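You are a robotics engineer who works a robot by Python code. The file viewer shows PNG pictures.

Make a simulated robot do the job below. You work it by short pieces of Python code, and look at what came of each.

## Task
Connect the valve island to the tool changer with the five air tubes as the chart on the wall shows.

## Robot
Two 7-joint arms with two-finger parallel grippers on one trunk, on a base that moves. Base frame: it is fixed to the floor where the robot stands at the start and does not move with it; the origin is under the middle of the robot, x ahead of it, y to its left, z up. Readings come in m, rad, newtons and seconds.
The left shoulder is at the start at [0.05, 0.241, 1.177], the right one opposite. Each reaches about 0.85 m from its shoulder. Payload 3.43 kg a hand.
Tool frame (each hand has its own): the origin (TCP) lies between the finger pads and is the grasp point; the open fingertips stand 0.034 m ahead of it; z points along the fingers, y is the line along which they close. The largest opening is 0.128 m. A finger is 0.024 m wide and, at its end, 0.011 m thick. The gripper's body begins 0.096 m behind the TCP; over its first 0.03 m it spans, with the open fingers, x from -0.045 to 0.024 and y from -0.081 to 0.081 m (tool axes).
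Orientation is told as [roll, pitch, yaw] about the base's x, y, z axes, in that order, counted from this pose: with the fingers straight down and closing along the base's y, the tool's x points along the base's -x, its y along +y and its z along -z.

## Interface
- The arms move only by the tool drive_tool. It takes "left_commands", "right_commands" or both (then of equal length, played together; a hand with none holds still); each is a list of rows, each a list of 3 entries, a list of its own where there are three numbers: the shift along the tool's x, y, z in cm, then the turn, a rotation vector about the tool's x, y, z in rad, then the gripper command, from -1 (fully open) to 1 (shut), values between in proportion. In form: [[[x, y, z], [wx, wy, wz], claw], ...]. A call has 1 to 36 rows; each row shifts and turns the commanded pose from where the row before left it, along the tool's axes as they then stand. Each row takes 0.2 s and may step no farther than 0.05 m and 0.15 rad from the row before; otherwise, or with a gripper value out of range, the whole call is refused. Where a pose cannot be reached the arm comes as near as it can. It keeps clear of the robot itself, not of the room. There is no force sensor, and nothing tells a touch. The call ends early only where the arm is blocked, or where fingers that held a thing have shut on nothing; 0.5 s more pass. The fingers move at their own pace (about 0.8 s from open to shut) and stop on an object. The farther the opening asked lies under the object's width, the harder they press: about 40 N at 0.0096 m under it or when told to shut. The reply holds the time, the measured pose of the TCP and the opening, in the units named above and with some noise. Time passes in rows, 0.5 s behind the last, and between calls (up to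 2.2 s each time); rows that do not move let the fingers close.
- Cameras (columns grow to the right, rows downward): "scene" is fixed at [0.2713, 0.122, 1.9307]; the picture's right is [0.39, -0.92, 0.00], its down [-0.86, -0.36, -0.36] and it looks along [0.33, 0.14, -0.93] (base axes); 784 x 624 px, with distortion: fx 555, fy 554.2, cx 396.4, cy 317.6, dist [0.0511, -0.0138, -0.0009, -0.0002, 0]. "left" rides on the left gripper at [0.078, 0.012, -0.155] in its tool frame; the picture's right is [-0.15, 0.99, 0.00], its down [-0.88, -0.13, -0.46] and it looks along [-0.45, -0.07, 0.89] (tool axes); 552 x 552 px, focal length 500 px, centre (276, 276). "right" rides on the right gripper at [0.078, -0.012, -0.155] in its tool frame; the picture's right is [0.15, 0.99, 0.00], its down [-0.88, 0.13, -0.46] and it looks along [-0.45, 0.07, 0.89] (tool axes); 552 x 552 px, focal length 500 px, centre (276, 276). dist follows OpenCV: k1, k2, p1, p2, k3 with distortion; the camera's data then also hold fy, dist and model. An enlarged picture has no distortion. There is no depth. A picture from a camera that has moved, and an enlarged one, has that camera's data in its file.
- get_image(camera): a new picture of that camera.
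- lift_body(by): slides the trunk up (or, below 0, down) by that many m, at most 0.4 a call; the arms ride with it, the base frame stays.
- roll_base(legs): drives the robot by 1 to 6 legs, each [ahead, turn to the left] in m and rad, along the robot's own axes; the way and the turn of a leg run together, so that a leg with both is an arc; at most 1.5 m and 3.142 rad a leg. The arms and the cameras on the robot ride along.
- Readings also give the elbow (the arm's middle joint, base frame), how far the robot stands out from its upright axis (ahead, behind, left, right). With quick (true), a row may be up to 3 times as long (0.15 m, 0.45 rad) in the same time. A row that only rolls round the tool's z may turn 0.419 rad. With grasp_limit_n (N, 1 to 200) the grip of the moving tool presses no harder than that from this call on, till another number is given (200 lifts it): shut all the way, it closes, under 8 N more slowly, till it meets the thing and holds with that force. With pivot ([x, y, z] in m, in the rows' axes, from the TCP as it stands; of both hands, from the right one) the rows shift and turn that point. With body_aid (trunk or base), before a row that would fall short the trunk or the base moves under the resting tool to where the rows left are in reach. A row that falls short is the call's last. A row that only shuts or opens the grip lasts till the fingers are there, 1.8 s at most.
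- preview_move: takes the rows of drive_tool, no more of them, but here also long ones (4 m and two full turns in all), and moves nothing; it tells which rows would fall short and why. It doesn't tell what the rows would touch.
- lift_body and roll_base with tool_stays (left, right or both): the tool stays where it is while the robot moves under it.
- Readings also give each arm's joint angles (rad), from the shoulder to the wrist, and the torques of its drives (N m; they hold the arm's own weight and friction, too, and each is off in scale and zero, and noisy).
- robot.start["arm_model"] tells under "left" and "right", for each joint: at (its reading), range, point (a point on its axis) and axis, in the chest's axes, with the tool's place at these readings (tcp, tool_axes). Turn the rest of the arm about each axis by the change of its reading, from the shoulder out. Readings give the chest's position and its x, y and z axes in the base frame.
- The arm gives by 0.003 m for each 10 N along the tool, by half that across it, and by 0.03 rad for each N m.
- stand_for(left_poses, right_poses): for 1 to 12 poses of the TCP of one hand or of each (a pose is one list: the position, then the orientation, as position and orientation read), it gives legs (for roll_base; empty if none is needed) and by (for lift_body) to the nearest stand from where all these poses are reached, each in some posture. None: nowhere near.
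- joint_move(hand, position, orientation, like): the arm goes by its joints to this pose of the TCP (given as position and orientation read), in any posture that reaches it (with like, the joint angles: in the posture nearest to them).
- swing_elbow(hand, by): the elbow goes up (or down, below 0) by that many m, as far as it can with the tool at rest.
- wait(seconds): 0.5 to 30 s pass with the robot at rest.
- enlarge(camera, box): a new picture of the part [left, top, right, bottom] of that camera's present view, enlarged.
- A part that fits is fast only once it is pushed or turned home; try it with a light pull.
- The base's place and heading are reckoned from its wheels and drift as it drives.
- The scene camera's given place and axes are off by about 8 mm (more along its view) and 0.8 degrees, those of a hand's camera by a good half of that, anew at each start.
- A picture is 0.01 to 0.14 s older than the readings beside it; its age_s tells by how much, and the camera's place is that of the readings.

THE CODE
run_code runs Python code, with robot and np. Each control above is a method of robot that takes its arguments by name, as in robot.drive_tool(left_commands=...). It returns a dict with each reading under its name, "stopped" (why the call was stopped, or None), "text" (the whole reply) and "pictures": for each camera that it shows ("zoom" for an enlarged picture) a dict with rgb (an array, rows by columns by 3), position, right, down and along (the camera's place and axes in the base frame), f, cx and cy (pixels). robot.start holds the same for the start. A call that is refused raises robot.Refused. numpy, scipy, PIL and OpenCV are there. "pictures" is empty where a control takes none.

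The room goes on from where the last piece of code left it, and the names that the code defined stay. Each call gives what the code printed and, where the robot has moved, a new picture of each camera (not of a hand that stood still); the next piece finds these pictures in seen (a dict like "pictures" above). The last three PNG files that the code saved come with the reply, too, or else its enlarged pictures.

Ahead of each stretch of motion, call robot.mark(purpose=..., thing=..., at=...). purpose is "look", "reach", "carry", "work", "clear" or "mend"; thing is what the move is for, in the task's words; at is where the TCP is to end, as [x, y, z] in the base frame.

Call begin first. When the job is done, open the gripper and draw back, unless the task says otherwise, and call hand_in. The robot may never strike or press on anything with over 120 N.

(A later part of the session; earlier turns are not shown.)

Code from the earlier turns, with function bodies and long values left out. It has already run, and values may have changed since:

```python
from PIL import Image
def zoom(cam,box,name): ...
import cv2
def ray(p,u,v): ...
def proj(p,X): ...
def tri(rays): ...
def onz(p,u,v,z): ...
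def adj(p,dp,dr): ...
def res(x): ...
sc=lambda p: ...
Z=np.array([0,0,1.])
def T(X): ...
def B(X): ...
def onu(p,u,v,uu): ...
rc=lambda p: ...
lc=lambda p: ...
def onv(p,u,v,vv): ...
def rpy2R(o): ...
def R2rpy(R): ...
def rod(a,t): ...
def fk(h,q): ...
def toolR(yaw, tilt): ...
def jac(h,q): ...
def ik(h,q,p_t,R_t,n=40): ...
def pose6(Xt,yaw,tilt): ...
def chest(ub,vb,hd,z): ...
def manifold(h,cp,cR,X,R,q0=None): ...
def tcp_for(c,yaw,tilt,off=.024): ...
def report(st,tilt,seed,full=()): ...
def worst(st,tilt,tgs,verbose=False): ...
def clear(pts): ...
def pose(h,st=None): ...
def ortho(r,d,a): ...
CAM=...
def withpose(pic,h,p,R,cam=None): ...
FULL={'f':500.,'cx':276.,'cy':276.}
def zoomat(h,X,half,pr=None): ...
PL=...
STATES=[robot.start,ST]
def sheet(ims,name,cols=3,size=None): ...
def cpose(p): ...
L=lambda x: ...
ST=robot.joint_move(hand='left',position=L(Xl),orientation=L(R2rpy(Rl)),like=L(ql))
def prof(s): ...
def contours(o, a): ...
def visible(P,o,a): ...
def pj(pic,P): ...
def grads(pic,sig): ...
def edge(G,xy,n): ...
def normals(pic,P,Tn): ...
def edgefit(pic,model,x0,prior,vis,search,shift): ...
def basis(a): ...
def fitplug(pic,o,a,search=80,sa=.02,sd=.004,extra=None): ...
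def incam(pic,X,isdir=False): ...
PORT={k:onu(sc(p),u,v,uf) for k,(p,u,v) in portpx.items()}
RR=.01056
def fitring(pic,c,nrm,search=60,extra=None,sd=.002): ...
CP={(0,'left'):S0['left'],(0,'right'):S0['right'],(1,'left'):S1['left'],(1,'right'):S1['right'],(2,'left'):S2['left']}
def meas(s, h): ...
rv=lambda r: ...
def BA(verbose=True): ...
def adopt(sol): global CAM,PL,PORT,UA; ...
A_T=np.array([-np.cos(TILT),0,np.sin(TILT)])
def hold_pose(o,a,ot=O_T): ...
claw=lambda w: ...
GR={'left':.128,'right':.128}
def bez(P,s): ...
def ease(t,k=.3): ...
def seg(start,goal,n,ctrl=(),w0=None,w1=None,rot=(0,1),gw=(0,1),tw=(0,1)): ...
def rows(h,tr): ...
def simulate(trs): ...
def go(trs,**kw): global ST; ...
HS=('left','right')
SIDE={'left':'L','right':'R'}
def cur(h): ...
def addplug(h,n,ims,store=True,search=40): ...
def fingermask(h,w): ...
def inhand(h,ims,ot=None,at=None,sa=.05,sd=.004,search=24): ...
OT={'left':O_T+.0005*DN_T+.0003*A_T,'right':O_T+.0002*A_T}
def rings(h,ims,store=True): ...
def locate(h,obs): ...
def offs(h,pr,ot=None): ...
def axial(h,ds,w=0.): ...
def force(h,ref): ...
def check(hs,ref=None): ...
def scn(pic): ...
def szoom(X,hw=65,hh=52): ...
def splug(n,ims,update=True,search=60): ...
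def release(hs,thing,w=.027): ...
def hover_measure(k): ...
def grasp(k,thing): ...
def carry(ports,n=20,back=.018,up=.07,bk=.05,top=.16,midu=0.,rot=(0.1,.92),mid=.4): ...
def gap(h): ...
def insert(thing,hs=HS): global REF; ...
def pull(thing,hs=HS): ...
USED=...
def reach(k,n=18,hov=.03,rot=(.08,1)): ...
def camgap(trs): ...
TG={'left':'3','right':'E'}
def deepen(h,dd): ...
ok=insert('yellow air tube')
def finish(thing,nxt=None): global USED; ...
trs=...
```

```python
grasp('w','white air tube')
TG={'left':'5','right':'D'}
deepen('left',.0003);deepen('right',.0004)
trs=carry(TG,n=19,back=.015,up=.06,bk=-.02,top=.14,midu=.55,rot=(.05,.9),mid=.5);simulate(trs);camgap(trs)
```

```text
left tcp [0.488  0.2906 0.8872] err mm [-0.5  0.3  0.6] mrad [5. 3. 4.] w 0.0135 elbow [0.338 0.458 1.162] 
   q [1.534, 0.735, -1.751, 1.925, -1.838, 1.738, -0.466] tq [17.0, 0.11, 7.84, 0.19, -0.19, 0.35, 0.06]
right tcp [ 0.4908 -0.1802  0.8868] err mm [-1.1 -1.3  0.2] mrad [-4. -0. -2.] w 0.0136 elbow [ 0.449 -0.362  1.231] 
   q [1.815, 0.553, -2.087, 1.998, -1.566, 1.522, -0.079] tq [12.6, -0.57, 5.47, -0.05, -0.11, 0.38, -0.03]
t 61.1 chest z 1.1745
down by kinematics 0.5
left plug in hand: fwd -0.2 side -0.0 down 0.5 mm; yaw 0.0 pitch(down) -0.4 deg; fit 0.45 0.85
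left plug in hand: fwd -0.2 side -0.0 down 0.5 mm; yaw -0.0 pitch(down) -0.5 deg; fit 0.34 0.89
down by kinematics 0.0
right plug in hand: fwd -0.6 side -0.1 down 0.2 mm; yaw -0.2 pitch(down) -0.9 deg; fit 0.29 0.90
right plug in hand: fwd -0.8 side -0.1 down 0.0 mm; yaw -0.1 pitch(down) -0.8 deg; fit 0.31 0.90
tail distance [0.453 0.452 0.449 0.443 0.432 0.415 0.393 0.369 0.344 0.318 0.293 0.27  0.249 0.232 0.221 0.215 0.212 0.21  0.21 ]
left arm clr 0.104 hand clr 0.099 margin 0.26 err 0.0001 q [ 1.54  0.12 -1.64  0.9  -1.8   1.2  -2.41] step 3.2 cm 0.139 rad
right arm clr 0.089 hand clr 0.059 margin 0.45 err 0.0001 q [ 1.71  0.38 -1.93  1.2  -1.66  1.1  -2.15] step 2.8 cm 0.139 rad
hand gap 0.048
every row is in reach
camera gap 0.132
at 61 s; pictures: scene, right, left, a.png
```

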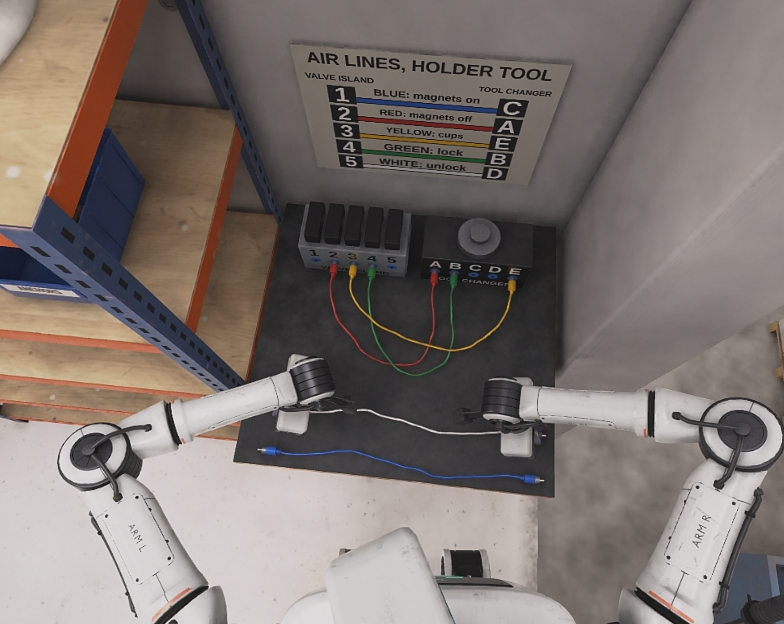

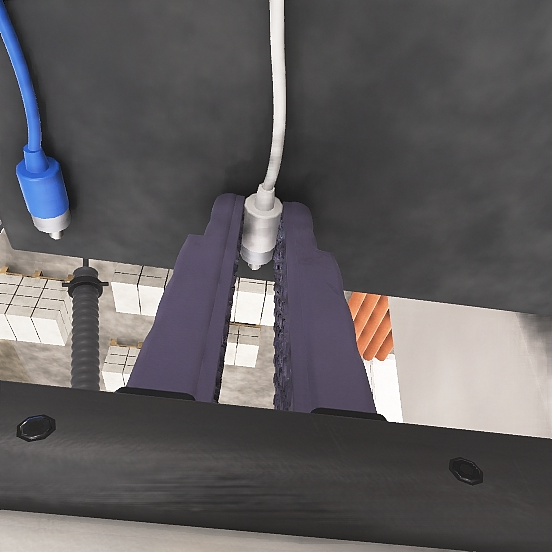

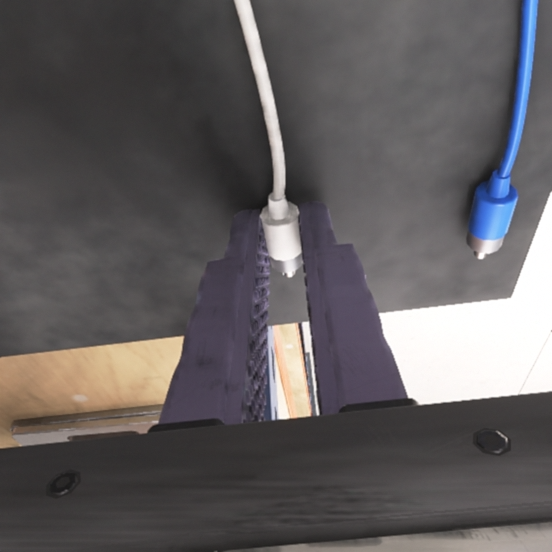

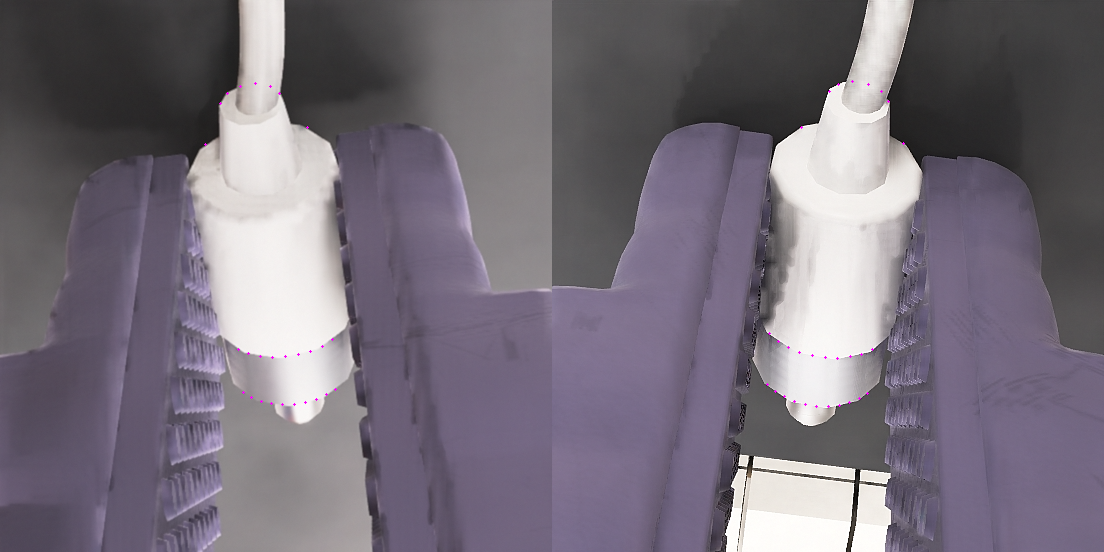

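```python
def rings(h,ims,store=False):
    pr=cur(h);out=[];t=np.arange(24)/24*2*np.pi;vv=np.cross(Z,UA);fm=fingermask(h,ST[h+'_width']);F=withpose(FULL,h,*pr);c,Rc=CAM[h]
    def hid(P,o,a,s1):
        d=-P/np.linalg.norm(P,axis=1)[:,None];Q=P[:,None]+d[:,None]*np.linspace(0,.06,120)[None,:,None]-o;s=Q@a;r=np.linalg.norm(Q-s[...,None]*a,axis=2)
        return (((r<.0088)&(s<0)&(s>-.036))|((r<.0042)&(s>=0)&(s<s1))).any(1)
    for k in PORT:
        u,v=proj(F,PORT[k])[0]
        if not(15<u<537 and 15<v<385):continue
        def mk(P):
            m=fm(P)
            if k in USED:m&=~hid(P,P.mean(0),incam(F,UA,True),0)
            if GR[h]==0:m&=~hid(P,Rc.T@(OT[h]-c),Rc.T@A_T,.011)
            return m
        P=np.array([incam(F,PORT[k]+RR*(np.cos(a)*vv+np.sin(a)*Z)) for a in t])
        if mk(P).mean()<.45:continue
        pic=zoomat(h,PORT[k],46,pr);q=withpose(pic,h,*pr);c0=incam(q,PORT[k])
        o,e,fr,im=fitring(pic,c0,incam(q,UA,True),40,mk);ims.append(im)
        print('  ',h,k,np.round(1e3*(o-c0),1),round(e,2),round(fr,2))
        if fr>.7 and e<.4:out.append(dict(h=h,s=len(STATES)-1,n=k,pic=pic,o=o))
    return out
robot.mark(purpose='carry',thing='white air tube',at=L(trs['left'][-1][0]))
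go(trs);check(HS)
```

```text
left tcp [0.7578 0.1183 0.9254] err mm [0.  1.  0.7] mrad [-3. -3.  2.] w 0.0135 elbow [0.425 0.29  1.165] 
   q [1.539, 0.129, -1.637, 0.913, -1.81, 1.199, -2.4] tq [24.4, 0.87, 6.88, -0.16, -0.26, -0.26, 0.08]
right tcp [ 0.7587 -0.0928  0.9251] err mm [-0.4 -0.4  0.7] mrad [ 0. -3. -6.] w 0.0137 elbow [ 0.469 -0.304  1.211] 
   q [1.707, 0.377, -1.932, 1.206, -1.67, 1.1, -2.138] tq [16.66, -0.64, 6.12, -1.49, -0.27, -0.27, -0.09]
t 65.4 chest z 1.176
left plug in hand: fwd -0.1 side -0.0 down 0.8 mm; yaw 0.2 pitch(down) -0.4 deg; fit 0.28 0.89
   left 3 [-1.6 -0.   0.4] 0.24 1.0
   left 4 [-1.4 -0.1  0.3] 0.24 0.95
   left A [-1.1 -0.2 -0.9] 0.24 1.0
left port from collar: ahead 15.1 left -1.2 up -1.0 mm; axis yaw 0.2 up 0.2 deg
right plug in hand: fwd -0.6 side -0.1 down 0.2 mm; yaw -0.3 pitch(down) -1.0 deg; fit 0.31 0.90
   right A [-0.2  0.1 -1.5] 0.12 1.0
   right B [ 0.3  0.2 -0.3] 0.22 1.0
   right C [ 0.3  0.2 -0.5] 0.23 0.8
right port from collar: ahead 14.6 left 0.6 up -0.2 mm; axis yaw -0.3 up 0.2 deg
at 65 s; pictures: scene, right, left, a.png
```

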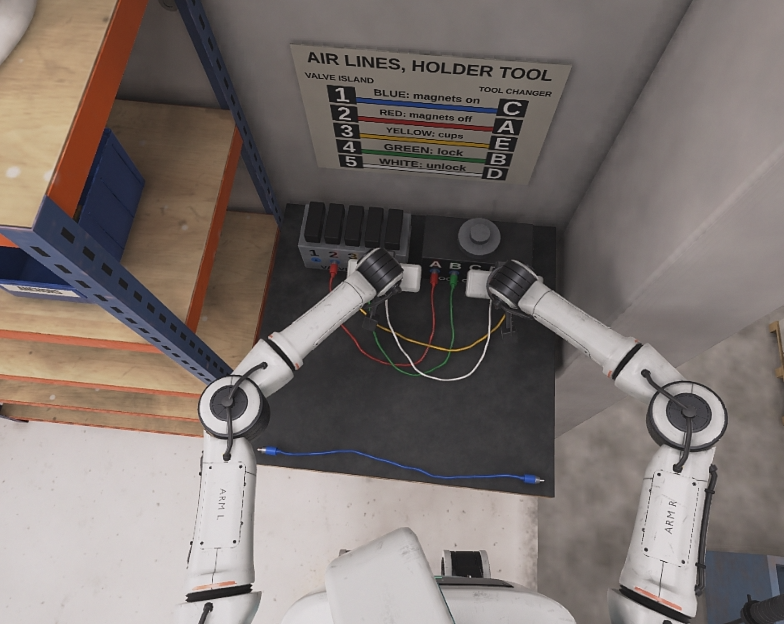

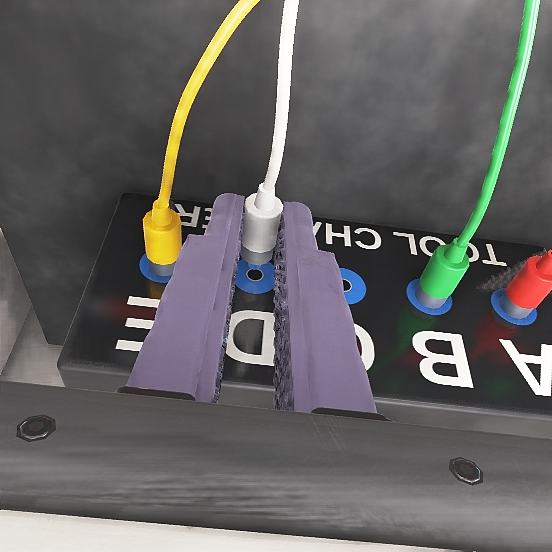

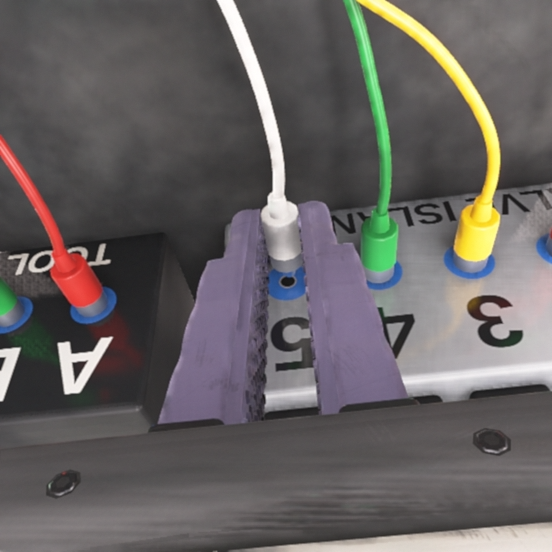

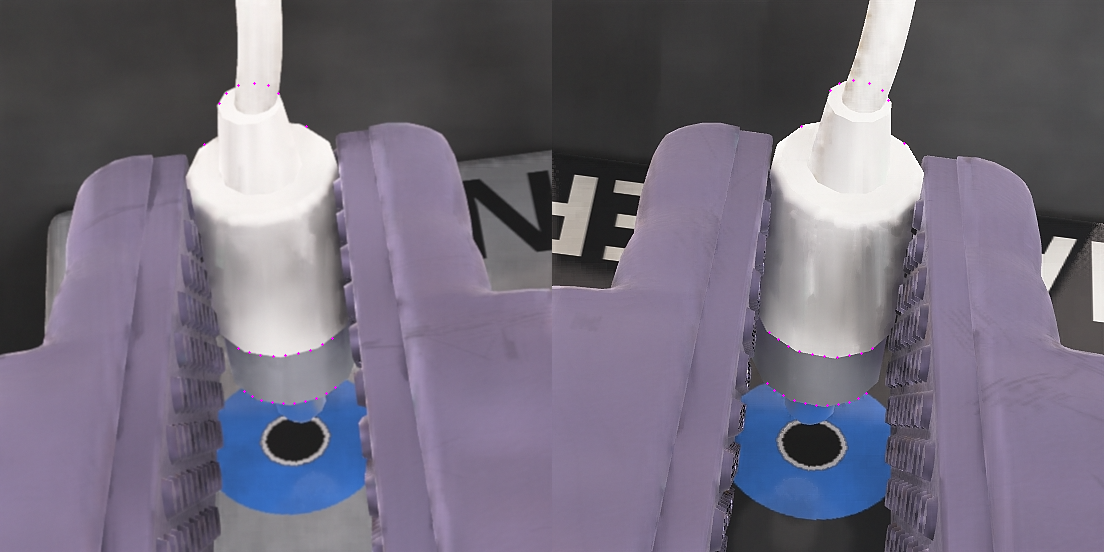

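```python
ok=insert('white air tube');print(ok)
```

```text
left tcp [0.7669 0.1185 0.9256] err mm [-2.8  1.1  0.9] mrad [ 2. 10. -4.] w 0.0135 elbow [0.425 0.271 1.163] 
   q [1.532, 0.07, -1.627, 0.785, -1.784, 1.203, -2.482] tq [25.52, 0.96, 6.2, -0.77, -0.87, -1.13, 0.13]
right tcp [ 0.7682 -0.0932  0.9233] err mm [-2.9 -0.9 -1.1] mrad [1. 5. 4.] w 0.0136 elbow [ 0.47  -0.301  1.205] 
   q [1.689, 0.353, -1.918, 1.136, -1.646, 1.101, -2.201] tq [19.51, 0.95, 6.36, -2.32, -1.29, -0.8, 0.0]
t 66.6 chest z 1.1753
left plug in hand: fwd -0.1 side -0.0 down 0.8 mm; yaw 0.2 pitch(down) -0.3 deg; fit 0.33 0.81
   left 3 [ 0.2  0.3 -0.8] 0.24 1.0
   left 4 [ 0.5  0.2 -0.7] 0.03 1.0
   left A [ 0.7  0.2 -1.5] 0.12 1.0
left port from collar: ahead 5.8 left 0.1 up 0.1 mm; axis yaw -0.2 up -0.5 deg
   force N [ 5.1 -0.1 -1.6]
right plug in hand: fwd -0.6 side -0.1 down 0.3 mm; yaw -0.3 pitch(down) -0.7 deg; fit 0.31 0.89
   right A [-1.  -0.  -0.3] 0.12 1.0
   right B [-0.5  0.   0.9] 0.12 1.0
   right C [-0.6  0.1  0.5] 0.17 1.0
right port from collar: ahead 5.9 left -0.3 up 0.7 mm; axis yaw 0.2 up -0.2 deg
   force N [ 3.9 -0.8  2. ]
left tcp [0.7753 0.1173 0.9257] err mm [-8.  -0.1  1. ] mrad [ 4. 24. -4.] w 0.0135 elbow [0.425 0.249 1.16 ] 
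   q [1.525, 0.003, -1.613, 0.644, -1.759, 1.21, -2.564] tq [30.58, 0.99, 6.74, -2.41, -1.89, -3.53, 0.08]
right tcp [ 0.7743 -0.0918  0.9238] err mm [-10.3   0.5  -0.6] mrad [-2. 20.  6.] w 0.0136 elbow [ 0.477 -0.29   1.201] 
   q [1.67, 0.318, -1.904, 1.042, -1.613, 1.117, -2.271] tq [22.02, 1.85, 6.53, -5.32, -2.92, -2.82, -0.08]
t 67.7 chest z 1.1775
left plug in hand: fwd -0.1 side 0.0 down 0.8 mm; yaw 0.3 pitch(down) -0.2 deg; fit 0.44 0.89
   left 3 [-0.6  0.7  0.8] 0.23 1.0
   left 4 [-0.4  0.7  0.8] 0.19 1.0
   left A [-0.1  0.5 -0.2] 0.04 1.0
left port from collar: ahead -0.5 left 0.1 up 0.1 mm; axis yaw -0.1 up -1.4 deg
   force N [14.3 -0.9  1. ]
right plug in hand: fwd -0.9 side -0.1 down 0.2 mm; yaw -0.2 pitch(down) -0.5 deg; fit 0.25 0.89
   right A [-0.3 -0.1 -0.9] 0.23 1.0
   right B [ 0.  -0.1 -0.2] 0.21 1.0
   right C [-0.1 -0.1 -0.8] 0.26 1.0
   right E [-0.1 -0.1 -0.3] 0.22 1.0
right port from collar: ahead -1.0 left -0.2 up 0.7 mm; axis yaw 0.3 up -1.1 deg
   force N [15.4  0.3  0.2]
True
at 68 s; pictures: scene, right, left, a.png
```

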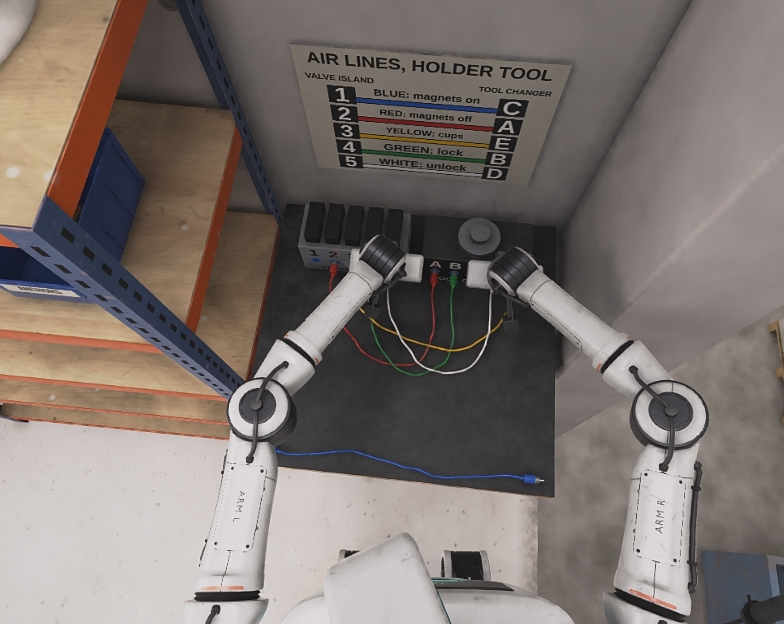

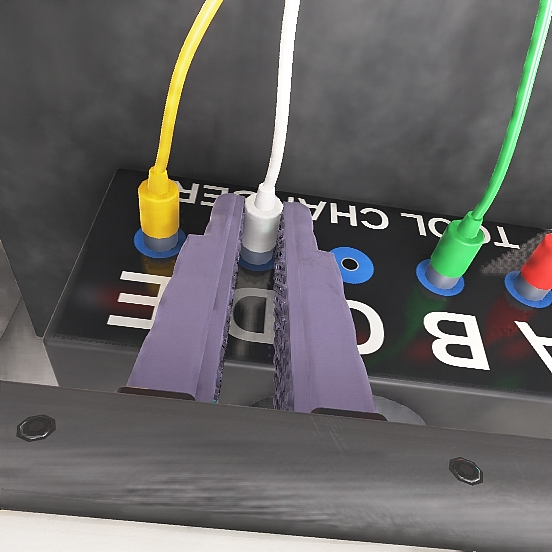

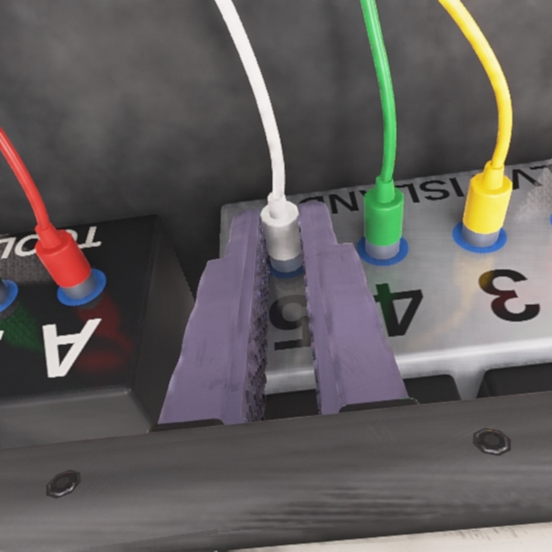

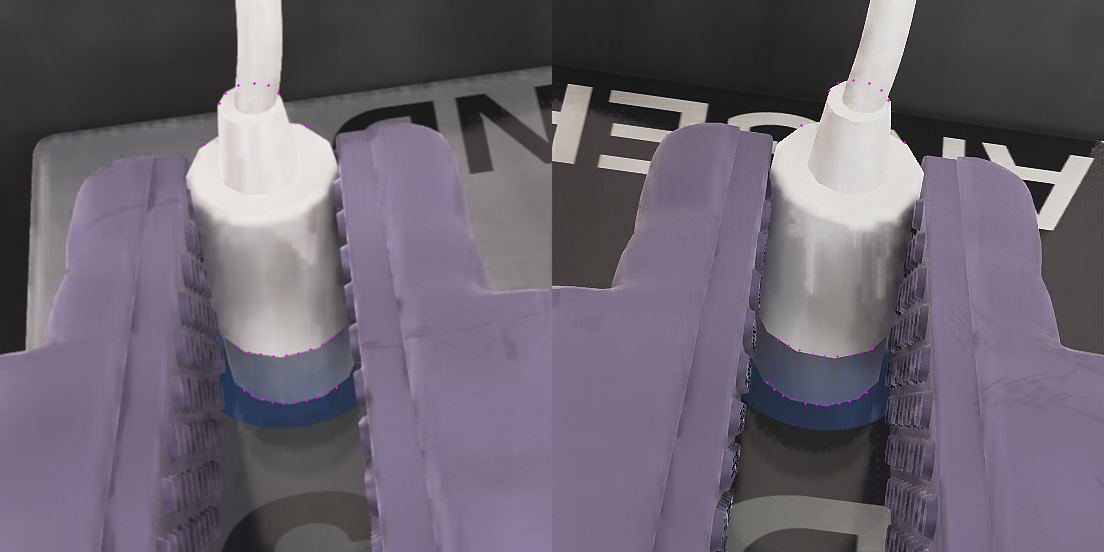

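```python
if finish('white air tube','b'):
    trs=reach('b',n=19,rot=(.05,1));simulate(trs);camgap(trs)
    simulate({h:trs[h]+[(*hold_pose(*PL['b'+SIDE[h]]),.032)] for h in HS})
```

```text
left tcp [0.7712 0.1172 0.9236] err mm [ 1.5 -0.2 -1.1] mrad [ 3. -3. -5.] w 0.0135 elbow [0.426 0.271 1.164] 
   q [1.534, 0.068, -1.628, 0.782, -1.792, 1.189, -2.478] tq [22.57, -0.2, 5.45, 0.29, 0.29, 0.31, 0.08]
right tcp [ 0.775  -0.0923  0.9245] err mm [3.9 0.  0.1] mrad [ 4. -7.  8.] w 0.0136 elbow [ 0.471 -0.296  1.201] 
   q [1.688, 0.351, -1.916, 1.126, -1.655, 1.093, -2.204] tq [17.4, 0.24, 5.47, 0.22, 0.39, 0.81, 0.01]
t 68.5 chest z 1.1766
left plug in hand: fwd -0.1 side 0.0 down 0.8 mm; yaw 0.2 pitch(down) -0.4 deg; fit 0.47 0.89
   left 3 [-0.8 -0.9 -0.3] 0.24 1.0
   left 4 [-0.6 -1.  -0.2] 0.21 1.0
   left A [-0.3 -1.3 -1.2] 0.19 1.0
left port from collar: ahead -0.4 left 0.1 up 0.2 mm; axis yaw -0.1 up 0.2 deg
   force N [-1.7 -0.4 -3.4]
right plug in hand: fwd -0.9 side -0.1 down 0.0 mm; yaw -0.3 pitch(down) -0.9 deg; fit 0.41 0.86
   right A [ 0.   0.8 -0.4] 0.22 1.0
   right B [0.4 0.8 0.5] 0.12 1.0
   right C [0.3 0.9 0.3] 0.23 1.0
   right E [0.1 0.9 0.6] 0.2 1.0
right port from collar: ahead -1.1 left -0.2 up 0.8 mm; axis yaw 0.3 up 0.4 deg
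   force N [-6.2 -1.7  2.5]
held True
left tcp [0.7633 0.1172 0.953 ] err mm [ 0.6 -0.1  0.3] mrad [ 2.  6. -5.] w 0.0247 elbow [0.423 0.284 1.177] 
   q [1.581, 0.099, -1.614, 0.85, -1.772, 1.246, -2.456] tq [23.16, -0.24, 6.54, -0.88, -0.24, -0.25, 0.04]
right tcp [ 0.7626 -0.094   0.9531] err mm [-1.5 -1.6  0.7] mrad [1. 5. 5.] w 0.0244 elbow [ 0.467 -0.306  1.219] 
   q [1.742, 0.377, -1.897, 1.183, -1.63, 1.152, -2.196] tq [16.98, -0.31, 5.98, -1.5, -0.3, -0.26, -0.08]
t 70.4 chest z 1.1764
bL [0.4065 0.3212 0.8571] [-0.0022  1.      0.    ] moved [-0.0002 -0.0001  0.    ] 0.24 0.94
bR [ 0.4093 -0.2027  0.8571] [ 0.0035 -1.      0.    ] moved [ 0.     -0.0001  0.    ] 0.26 0.94
left arm clr 0.106 hand clr 0.102 margin 0.19 err 0.0001 q [ 1.58  0.88 -1.73  2.27 -1.78  1.82 -0.29] step 3.9 cm 0.124 rad
right arm clr 0.088 hand clr 0.067 margin 0.20 err 0.0001 q [ 1.86  0.57 -2.02  2.29 -1.5   1.57  0.18] step 3.6 cm 0.124 rad
hand gap 0.049
every row is in reach
camera gap 0.136
left arm clr 0.106 hand clr 0.102 margin 0.19 err 0.0001 q [ 1.52  0.87 -1.78  2.25 -1.86  1.77 -0.28] step 3.9 cm 0.124 rad
right arm clr 0.088 hand clr 0.067 margin 0.20 err 0.0001 q [ 1.8   0.54 -2.07  2.26 -1.58  1.53  0.2 ] step 3.6 cm 0.124 rad
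hand gap 0.049
every row is in reach
at 70 s; pictures: scene, right, left, a.png
```

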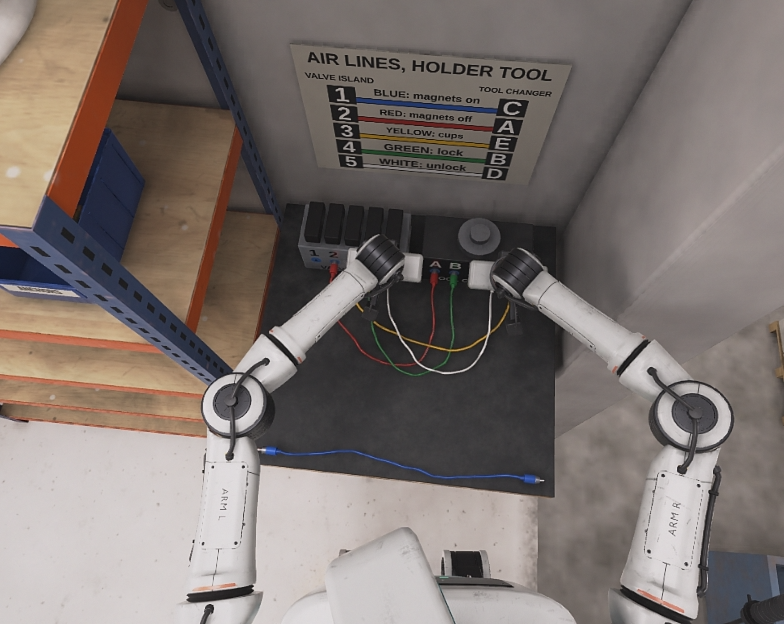

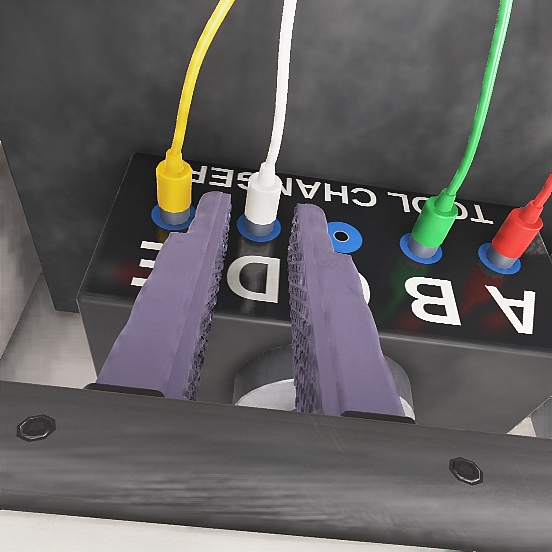

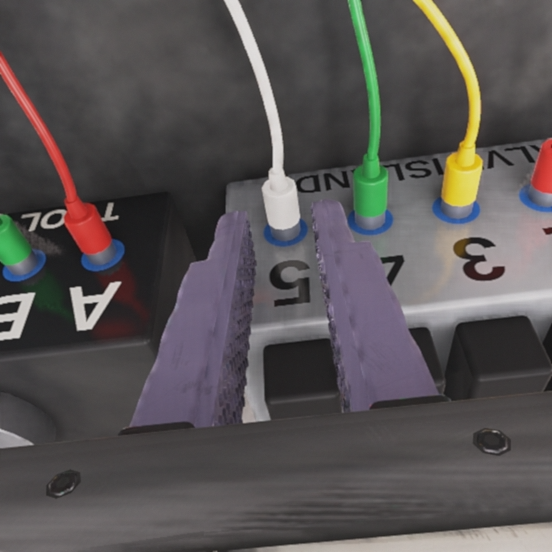

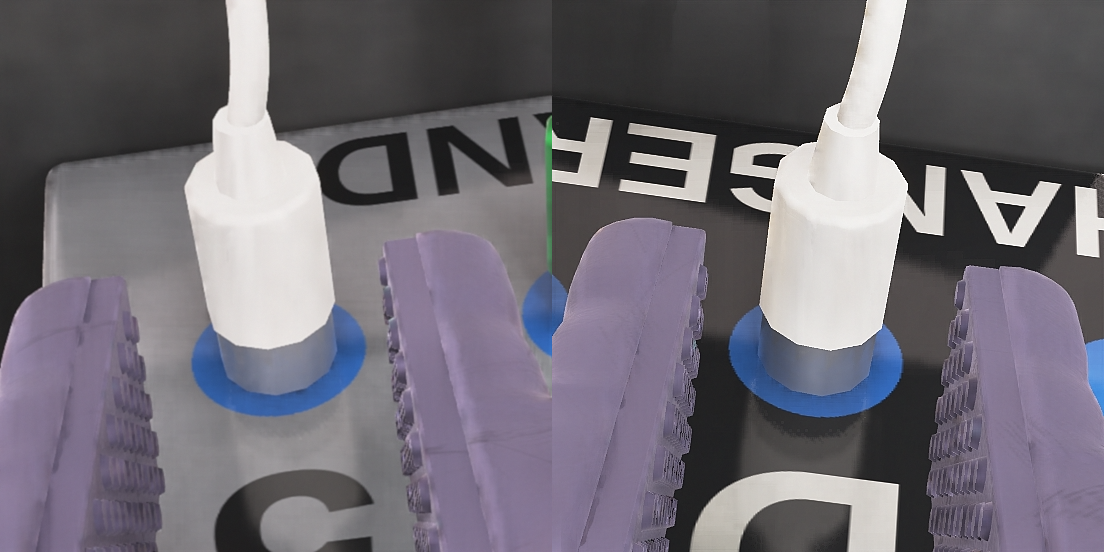

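```python
robot.mark(purpose='reach',thing='blue air tube',at=L(trs['left'][-1][0]))
go(trs);hover_measure('b')
```

```text
left tcp [0.4067 0.2952 0.9178] err mm [0.  1.  1.2] mrad [ 1.  6. -0.] w 0.0316 elbow [0.302 0.486 1.175] 
   q [1.573, 0.883, -1.735, 2.258, -1.777, 1.813, -0.298] tq [13.22, -0.24, 7.23, 0.05, -0.06, 0.4, 0.05]
right tcp [ 0.408  -0.1773  0.9171] err mm [-1.2 -1.7  0.5] mrad [-2. -2. -1.] w 0.0315 elbow [ 0.443 -0.361  1.253] 
   q [1.883, 0.557, -2.053, 2.29, -1.496, 1.546, 0.183] tq [10.43, 0.02, 4.74, 0.14, 0.07, 0.39, -0.03]
t 74.5 chest z 1.1784
bL [0.4057 0.3205 0.8571] [-0.0037  1.      0.    ] shift mm [-1.  -0.7  0. ] z by size 0.8584 0.3 0.87
bR [ 0.4086 -0.2019  0.8571] [ 0.003 -1.     0.   ] shift mm [-0.7  0.8  0. ] z by size 0.8583 0.32 0.92
at 75 s; pictures: scene, right, left, a.png
```

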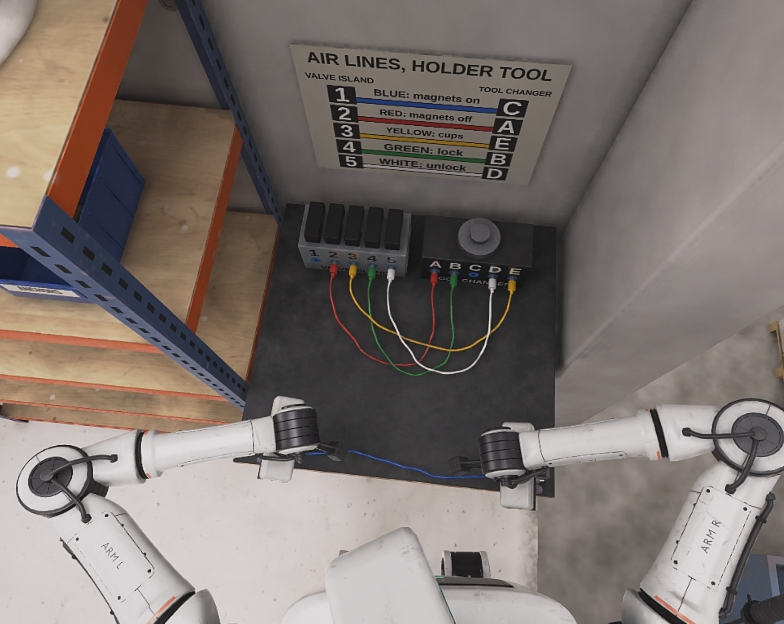

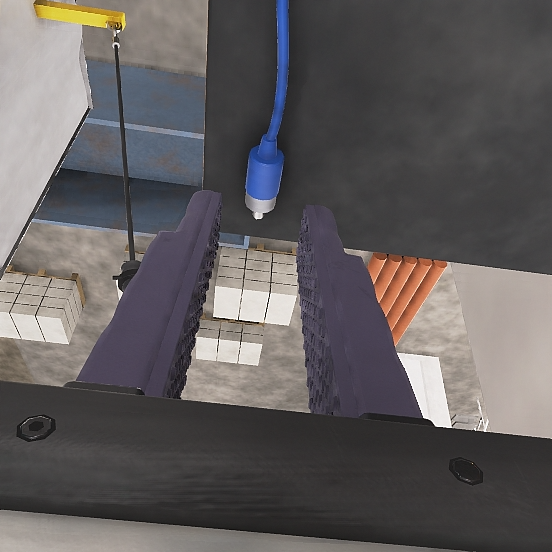

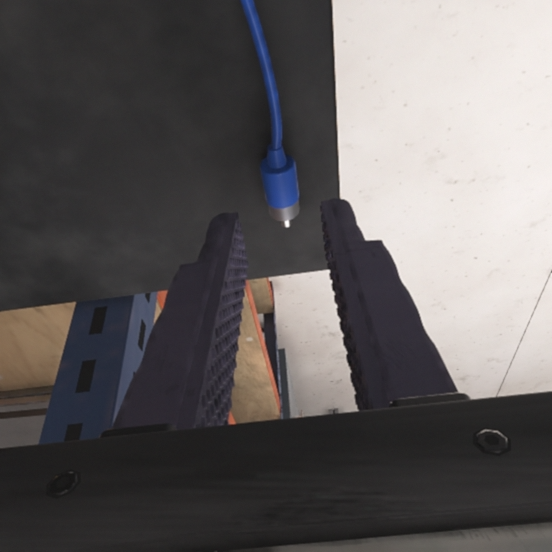

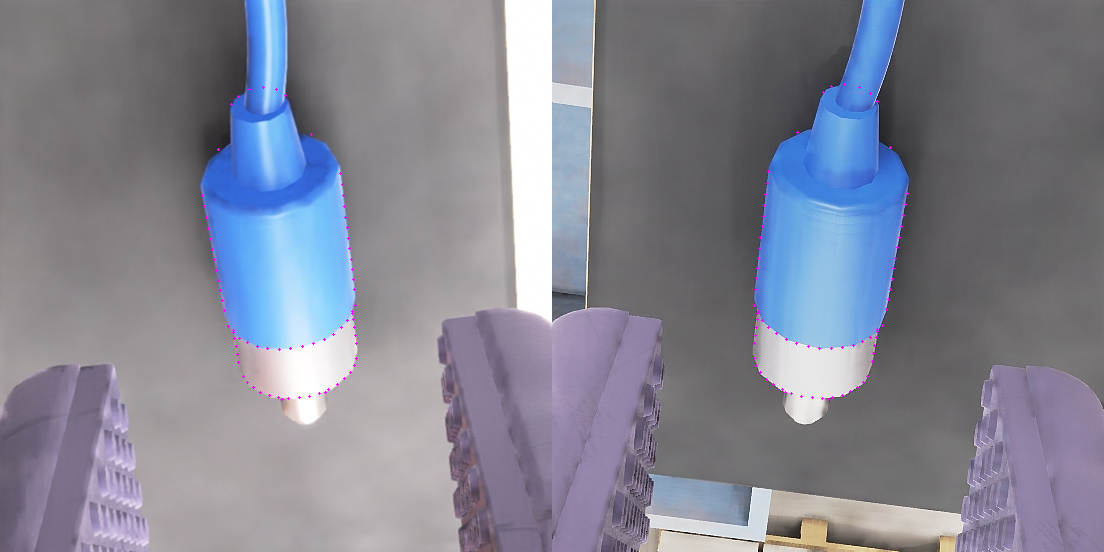

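```python
zp=withpose(zoom('left',[20,280,200,460],'a.png'),'left',*cur('left'))
zs=scn(zoom('scene',[90,240,260,410],'b.png'))
```

```text
at 75 s; pictures: a.png, b.png
```

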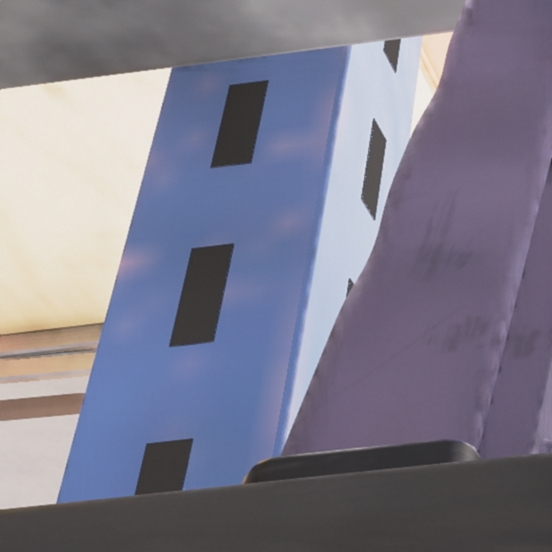

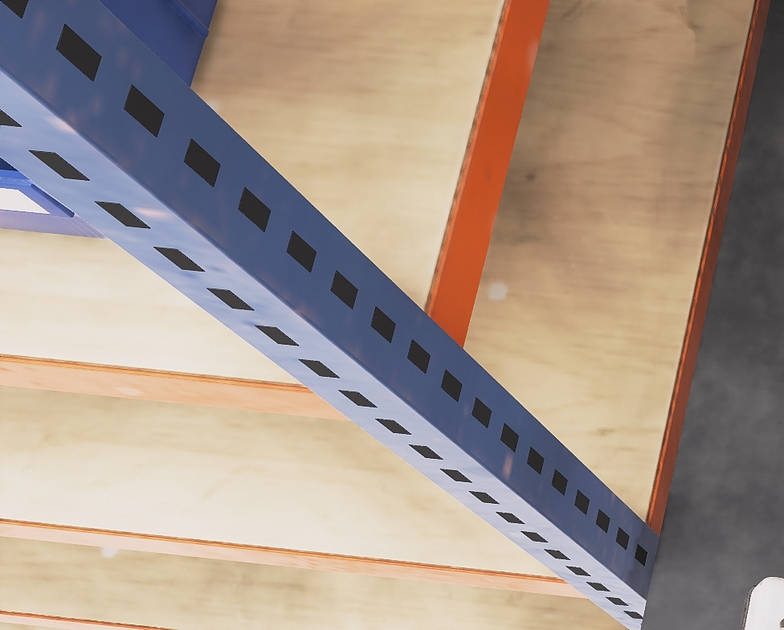

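```python
for px,ps in[((349,50),(5,72)),((280,440),(300,326)),((318,230),(600,577))]:
    o1,d1=ray(zp,*px);o2,d2=ray(zs,*ps);t=np.linalg.solve(np.c_[d1[:2],-d2[:2]],(o2-o1)[:2]);POST=T(o1+t[0]*d1);print('post edge',POST)
def clear(pts):
    P=np.r_[np.linspace(pts[0],pts[1],10),np.linspace(pts[1],pts[2],40)]
    d1=np.hypot(np.maximum(POST[0]-P[:,0],0),np.maximum(POST[1]-P[:,1],0));d2=np.hypot(np.maximum(.635-P[:,0],0),np.maximum(P[:,1]+.26,0))
    return min(d1.min(),d2.min())
zf=scn(zoom('scene',[10,390,330,530],'b.png'))
pts=fk('left',ST['left_joint angles'])[2];cp_=np.array(ST['chest position']);cR_=np.array(ST['chest axes']).T;E_,W_=cp_+cR_@pts[3],cp_+cR_@pts[5]
im=zf['rgb'].copy();e=(W_-E_)/np.linalg.norm(W_-E_)
for t in np.arange(0,.301,.03):
    c=E_+e*t;n=np.cross(e,c-zf['position']);n/=np.linalg.norm(n)
    for r_,col in((0,(255,0,0)),(.03,(0,200,0)),(-.03,(0,200,0)),(.04,(0,0,255)),(-.04,(0,0,255))):cv2.circle(im,tuple(int(a) for a in proj(zf,c+r_*n)[0]),2,col,-1)
Image.fromarray(im).save('b.png')
grasp('b','blue air tube')
TG={'left':'1','right':'C'}
deepen('left',.0002);deepen('right',.0002)
for kw in(dict(rot=(.05,.92),mid=.5,midu=.55),dict(rot=(.18,1),mid=.8,midu=.7)):
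    trs=carry(TG,n=21,back=.015,up=.06,bk=-.03,top=.14,**kw);simulate(trs);camgap(trs)
```

```text
post edge [0.501  0.3842 0.8429]
post edge [0.517  0.4173 0.9049]
post edge [0.5318 0.4503 0.8378]
left tcp [0.4054 0.2945 0.8866] err mm [-0.3  1.1 -0. ] mrad [ 3. -2. -1.] w 0.0131 elbow [0.305 0.485 1.16 ] 
   q [1.508, 0.871, -1.778, 2.248, -1.871, 1.768, -0.278] tq [13.87, -0.04, 6.76, 0.62, -0.11, 0.32, 0.06]
right tcp [ 0.4077 -0.1766  0.8869] err mm [-0.8 -1.8  0.3] mrad [4. 0. 2.] w 0.0136 elbow [ 0.452 -0.356  1.235] 
   q [1.812, 0.538, -2.096, 2.271, -1.587, 1.504, 0.206] tq [10.82, -0.09, 4.77, 0.61, 0.06, 0.39, -0.05]
t 76.8 chest z 1.1784
down by kinematics 0.5
left plug in hand: fwd -0.1 side 0.0 down 0.6 mm; yaw 0.0 pitch(down) -0.2 deg; fit 0.47 0.80
left plug in hand: fwd -0.2 side 0.1 down 0.5 mm; yaw 0.0 pitch(down) -0.1 deg; fit 0.49 0.77
down by kinematics 0.2
right plug in hand: fwd 0.0 side -0.1 down 0.3 mm; yaw -0.0 pitch(down) -0.3 deg; fit 0.49 0.90
right plug in hand: fwd -0.0 side -0.1 down 0.2 mm; yaw -0.1 pitch(down) -0.3 deg; fit 0.47 0.90
tail distance [0.452 0.452 0.451 0.448 0.444 0.438 0.429 0.418 0.407 0.395 0.383 0.372 0.361 0.351 0.343 0.337 0.334 0.332 0.33  0.33  0.33 ]
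left arm clr 0.109 hand clr 0.040 margin 0.23 err 0.0001 q [ 1.54  0.46 -1.63  1.   -1.73  1.14 -2.66] step 3.2 cm 0.123 rad
right arm clr 0.111 hand clr 0.093 margin 0.25 err 0.0001 q [ 1.69  0.26 -1.92  1.12 -1.66  1.12 -2.12] step 3.3 cm 0.123 rad
hand gap 0.135
every row is in reach
camera gap 0.140
tail distance [0.452 0.452 0.45  0.447 0.441 0.431 0.418 0.404 0.39  0.377 0.365 0.354 0.345 0.339 0.334 0.331 0.33  0.33  0.33  0.33  0.33 ]
left arm clr 0.112 hand clr 0.041 margin 0.20 err 0.0001 q [ 1.53  0.46 -1.62  1.   -1.74  1.15 -2.66] step 3.4 cm 0.130 rad
right arm clr 0.111 hand clr 0.114 margin 0.25 err 0.0001 q [ 1.68  0.26 -1.91  1.12 -1.67  1.12 -2.12] step 3.6 cm 0.130 rad
hand gap 0.090
every row is in reach
camera gap 0.105
at 77 s; pictures: scene, right, left, b.png, a.png
```

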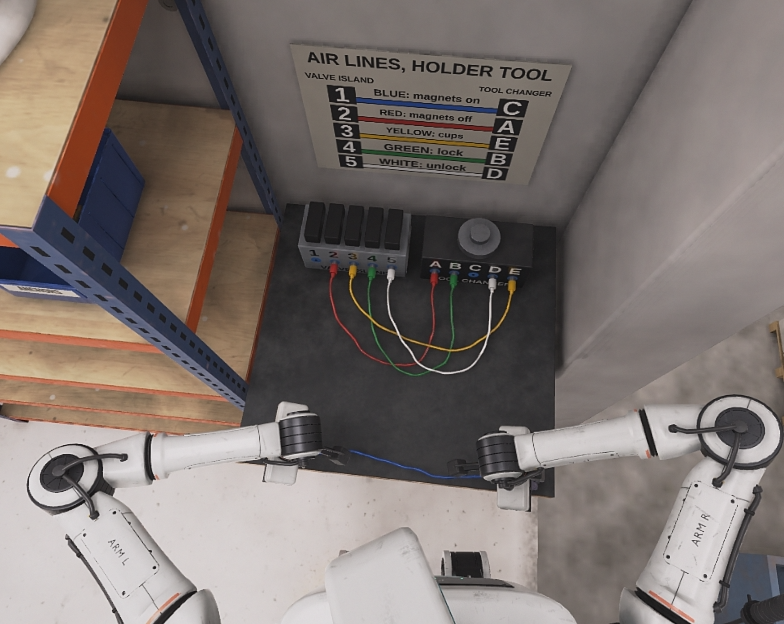

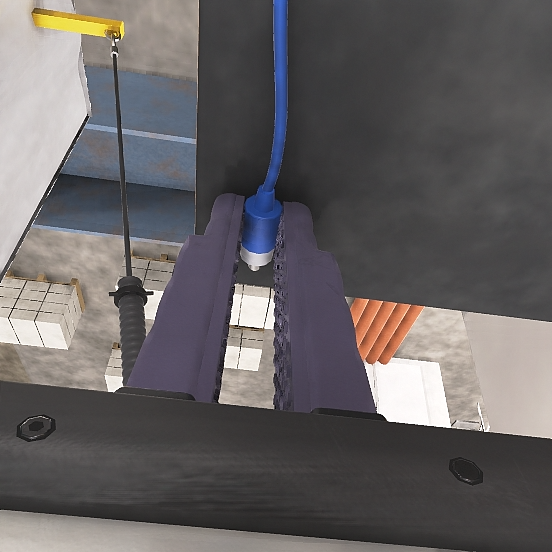

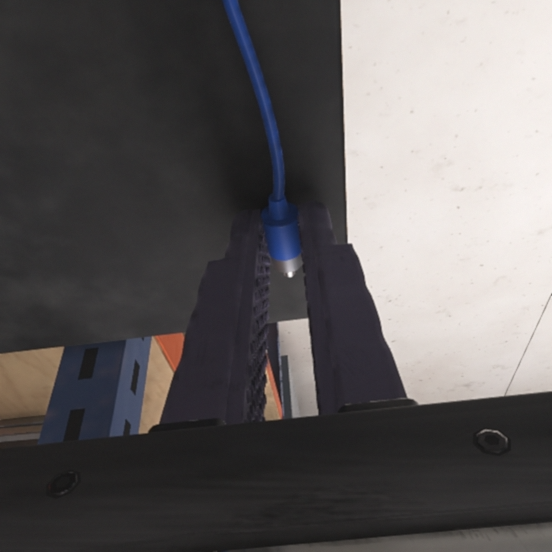

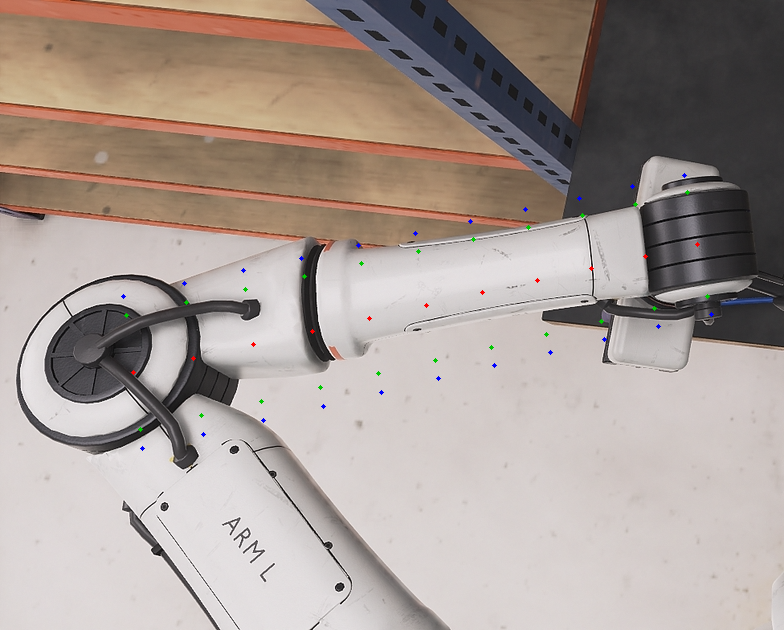

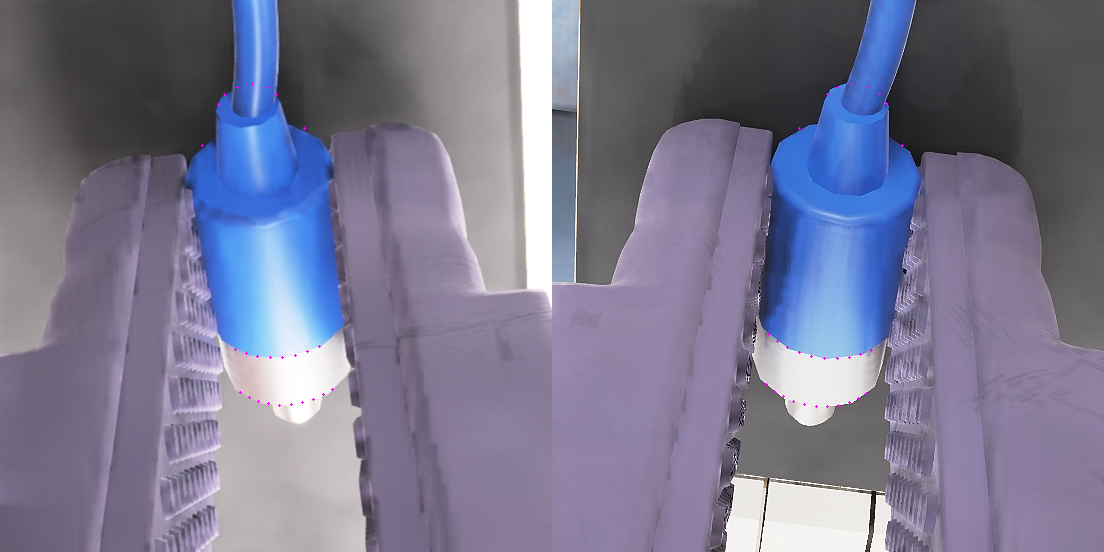

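```python
ims=[];PV=[]
for (s,h),pic in CP.items():
    if h=='left' and s>=2:
        p,R=meas(s,h)[:2]
        if T(p)[0]<.6:
            q=withpose(pic,h,p,R);PV.append(q);im=np.clip(pic['rgb'].astype(float)*1.5,0,255).astype(np.uint8)
            for z_ in np.arange(.7,1.,.01):
                for uv,col in(((.510,.403),(255,0,0)),((.550,.403),(0,255,0))):cv2.circle(im,tuple(int(a) for a in proj(q,B([*uv,z_]))[0]),1,col,-1)
            ims.append(im)
sheet(ims[:6],'a.png')
```

```text
at 77 s; pictures: a.png
```

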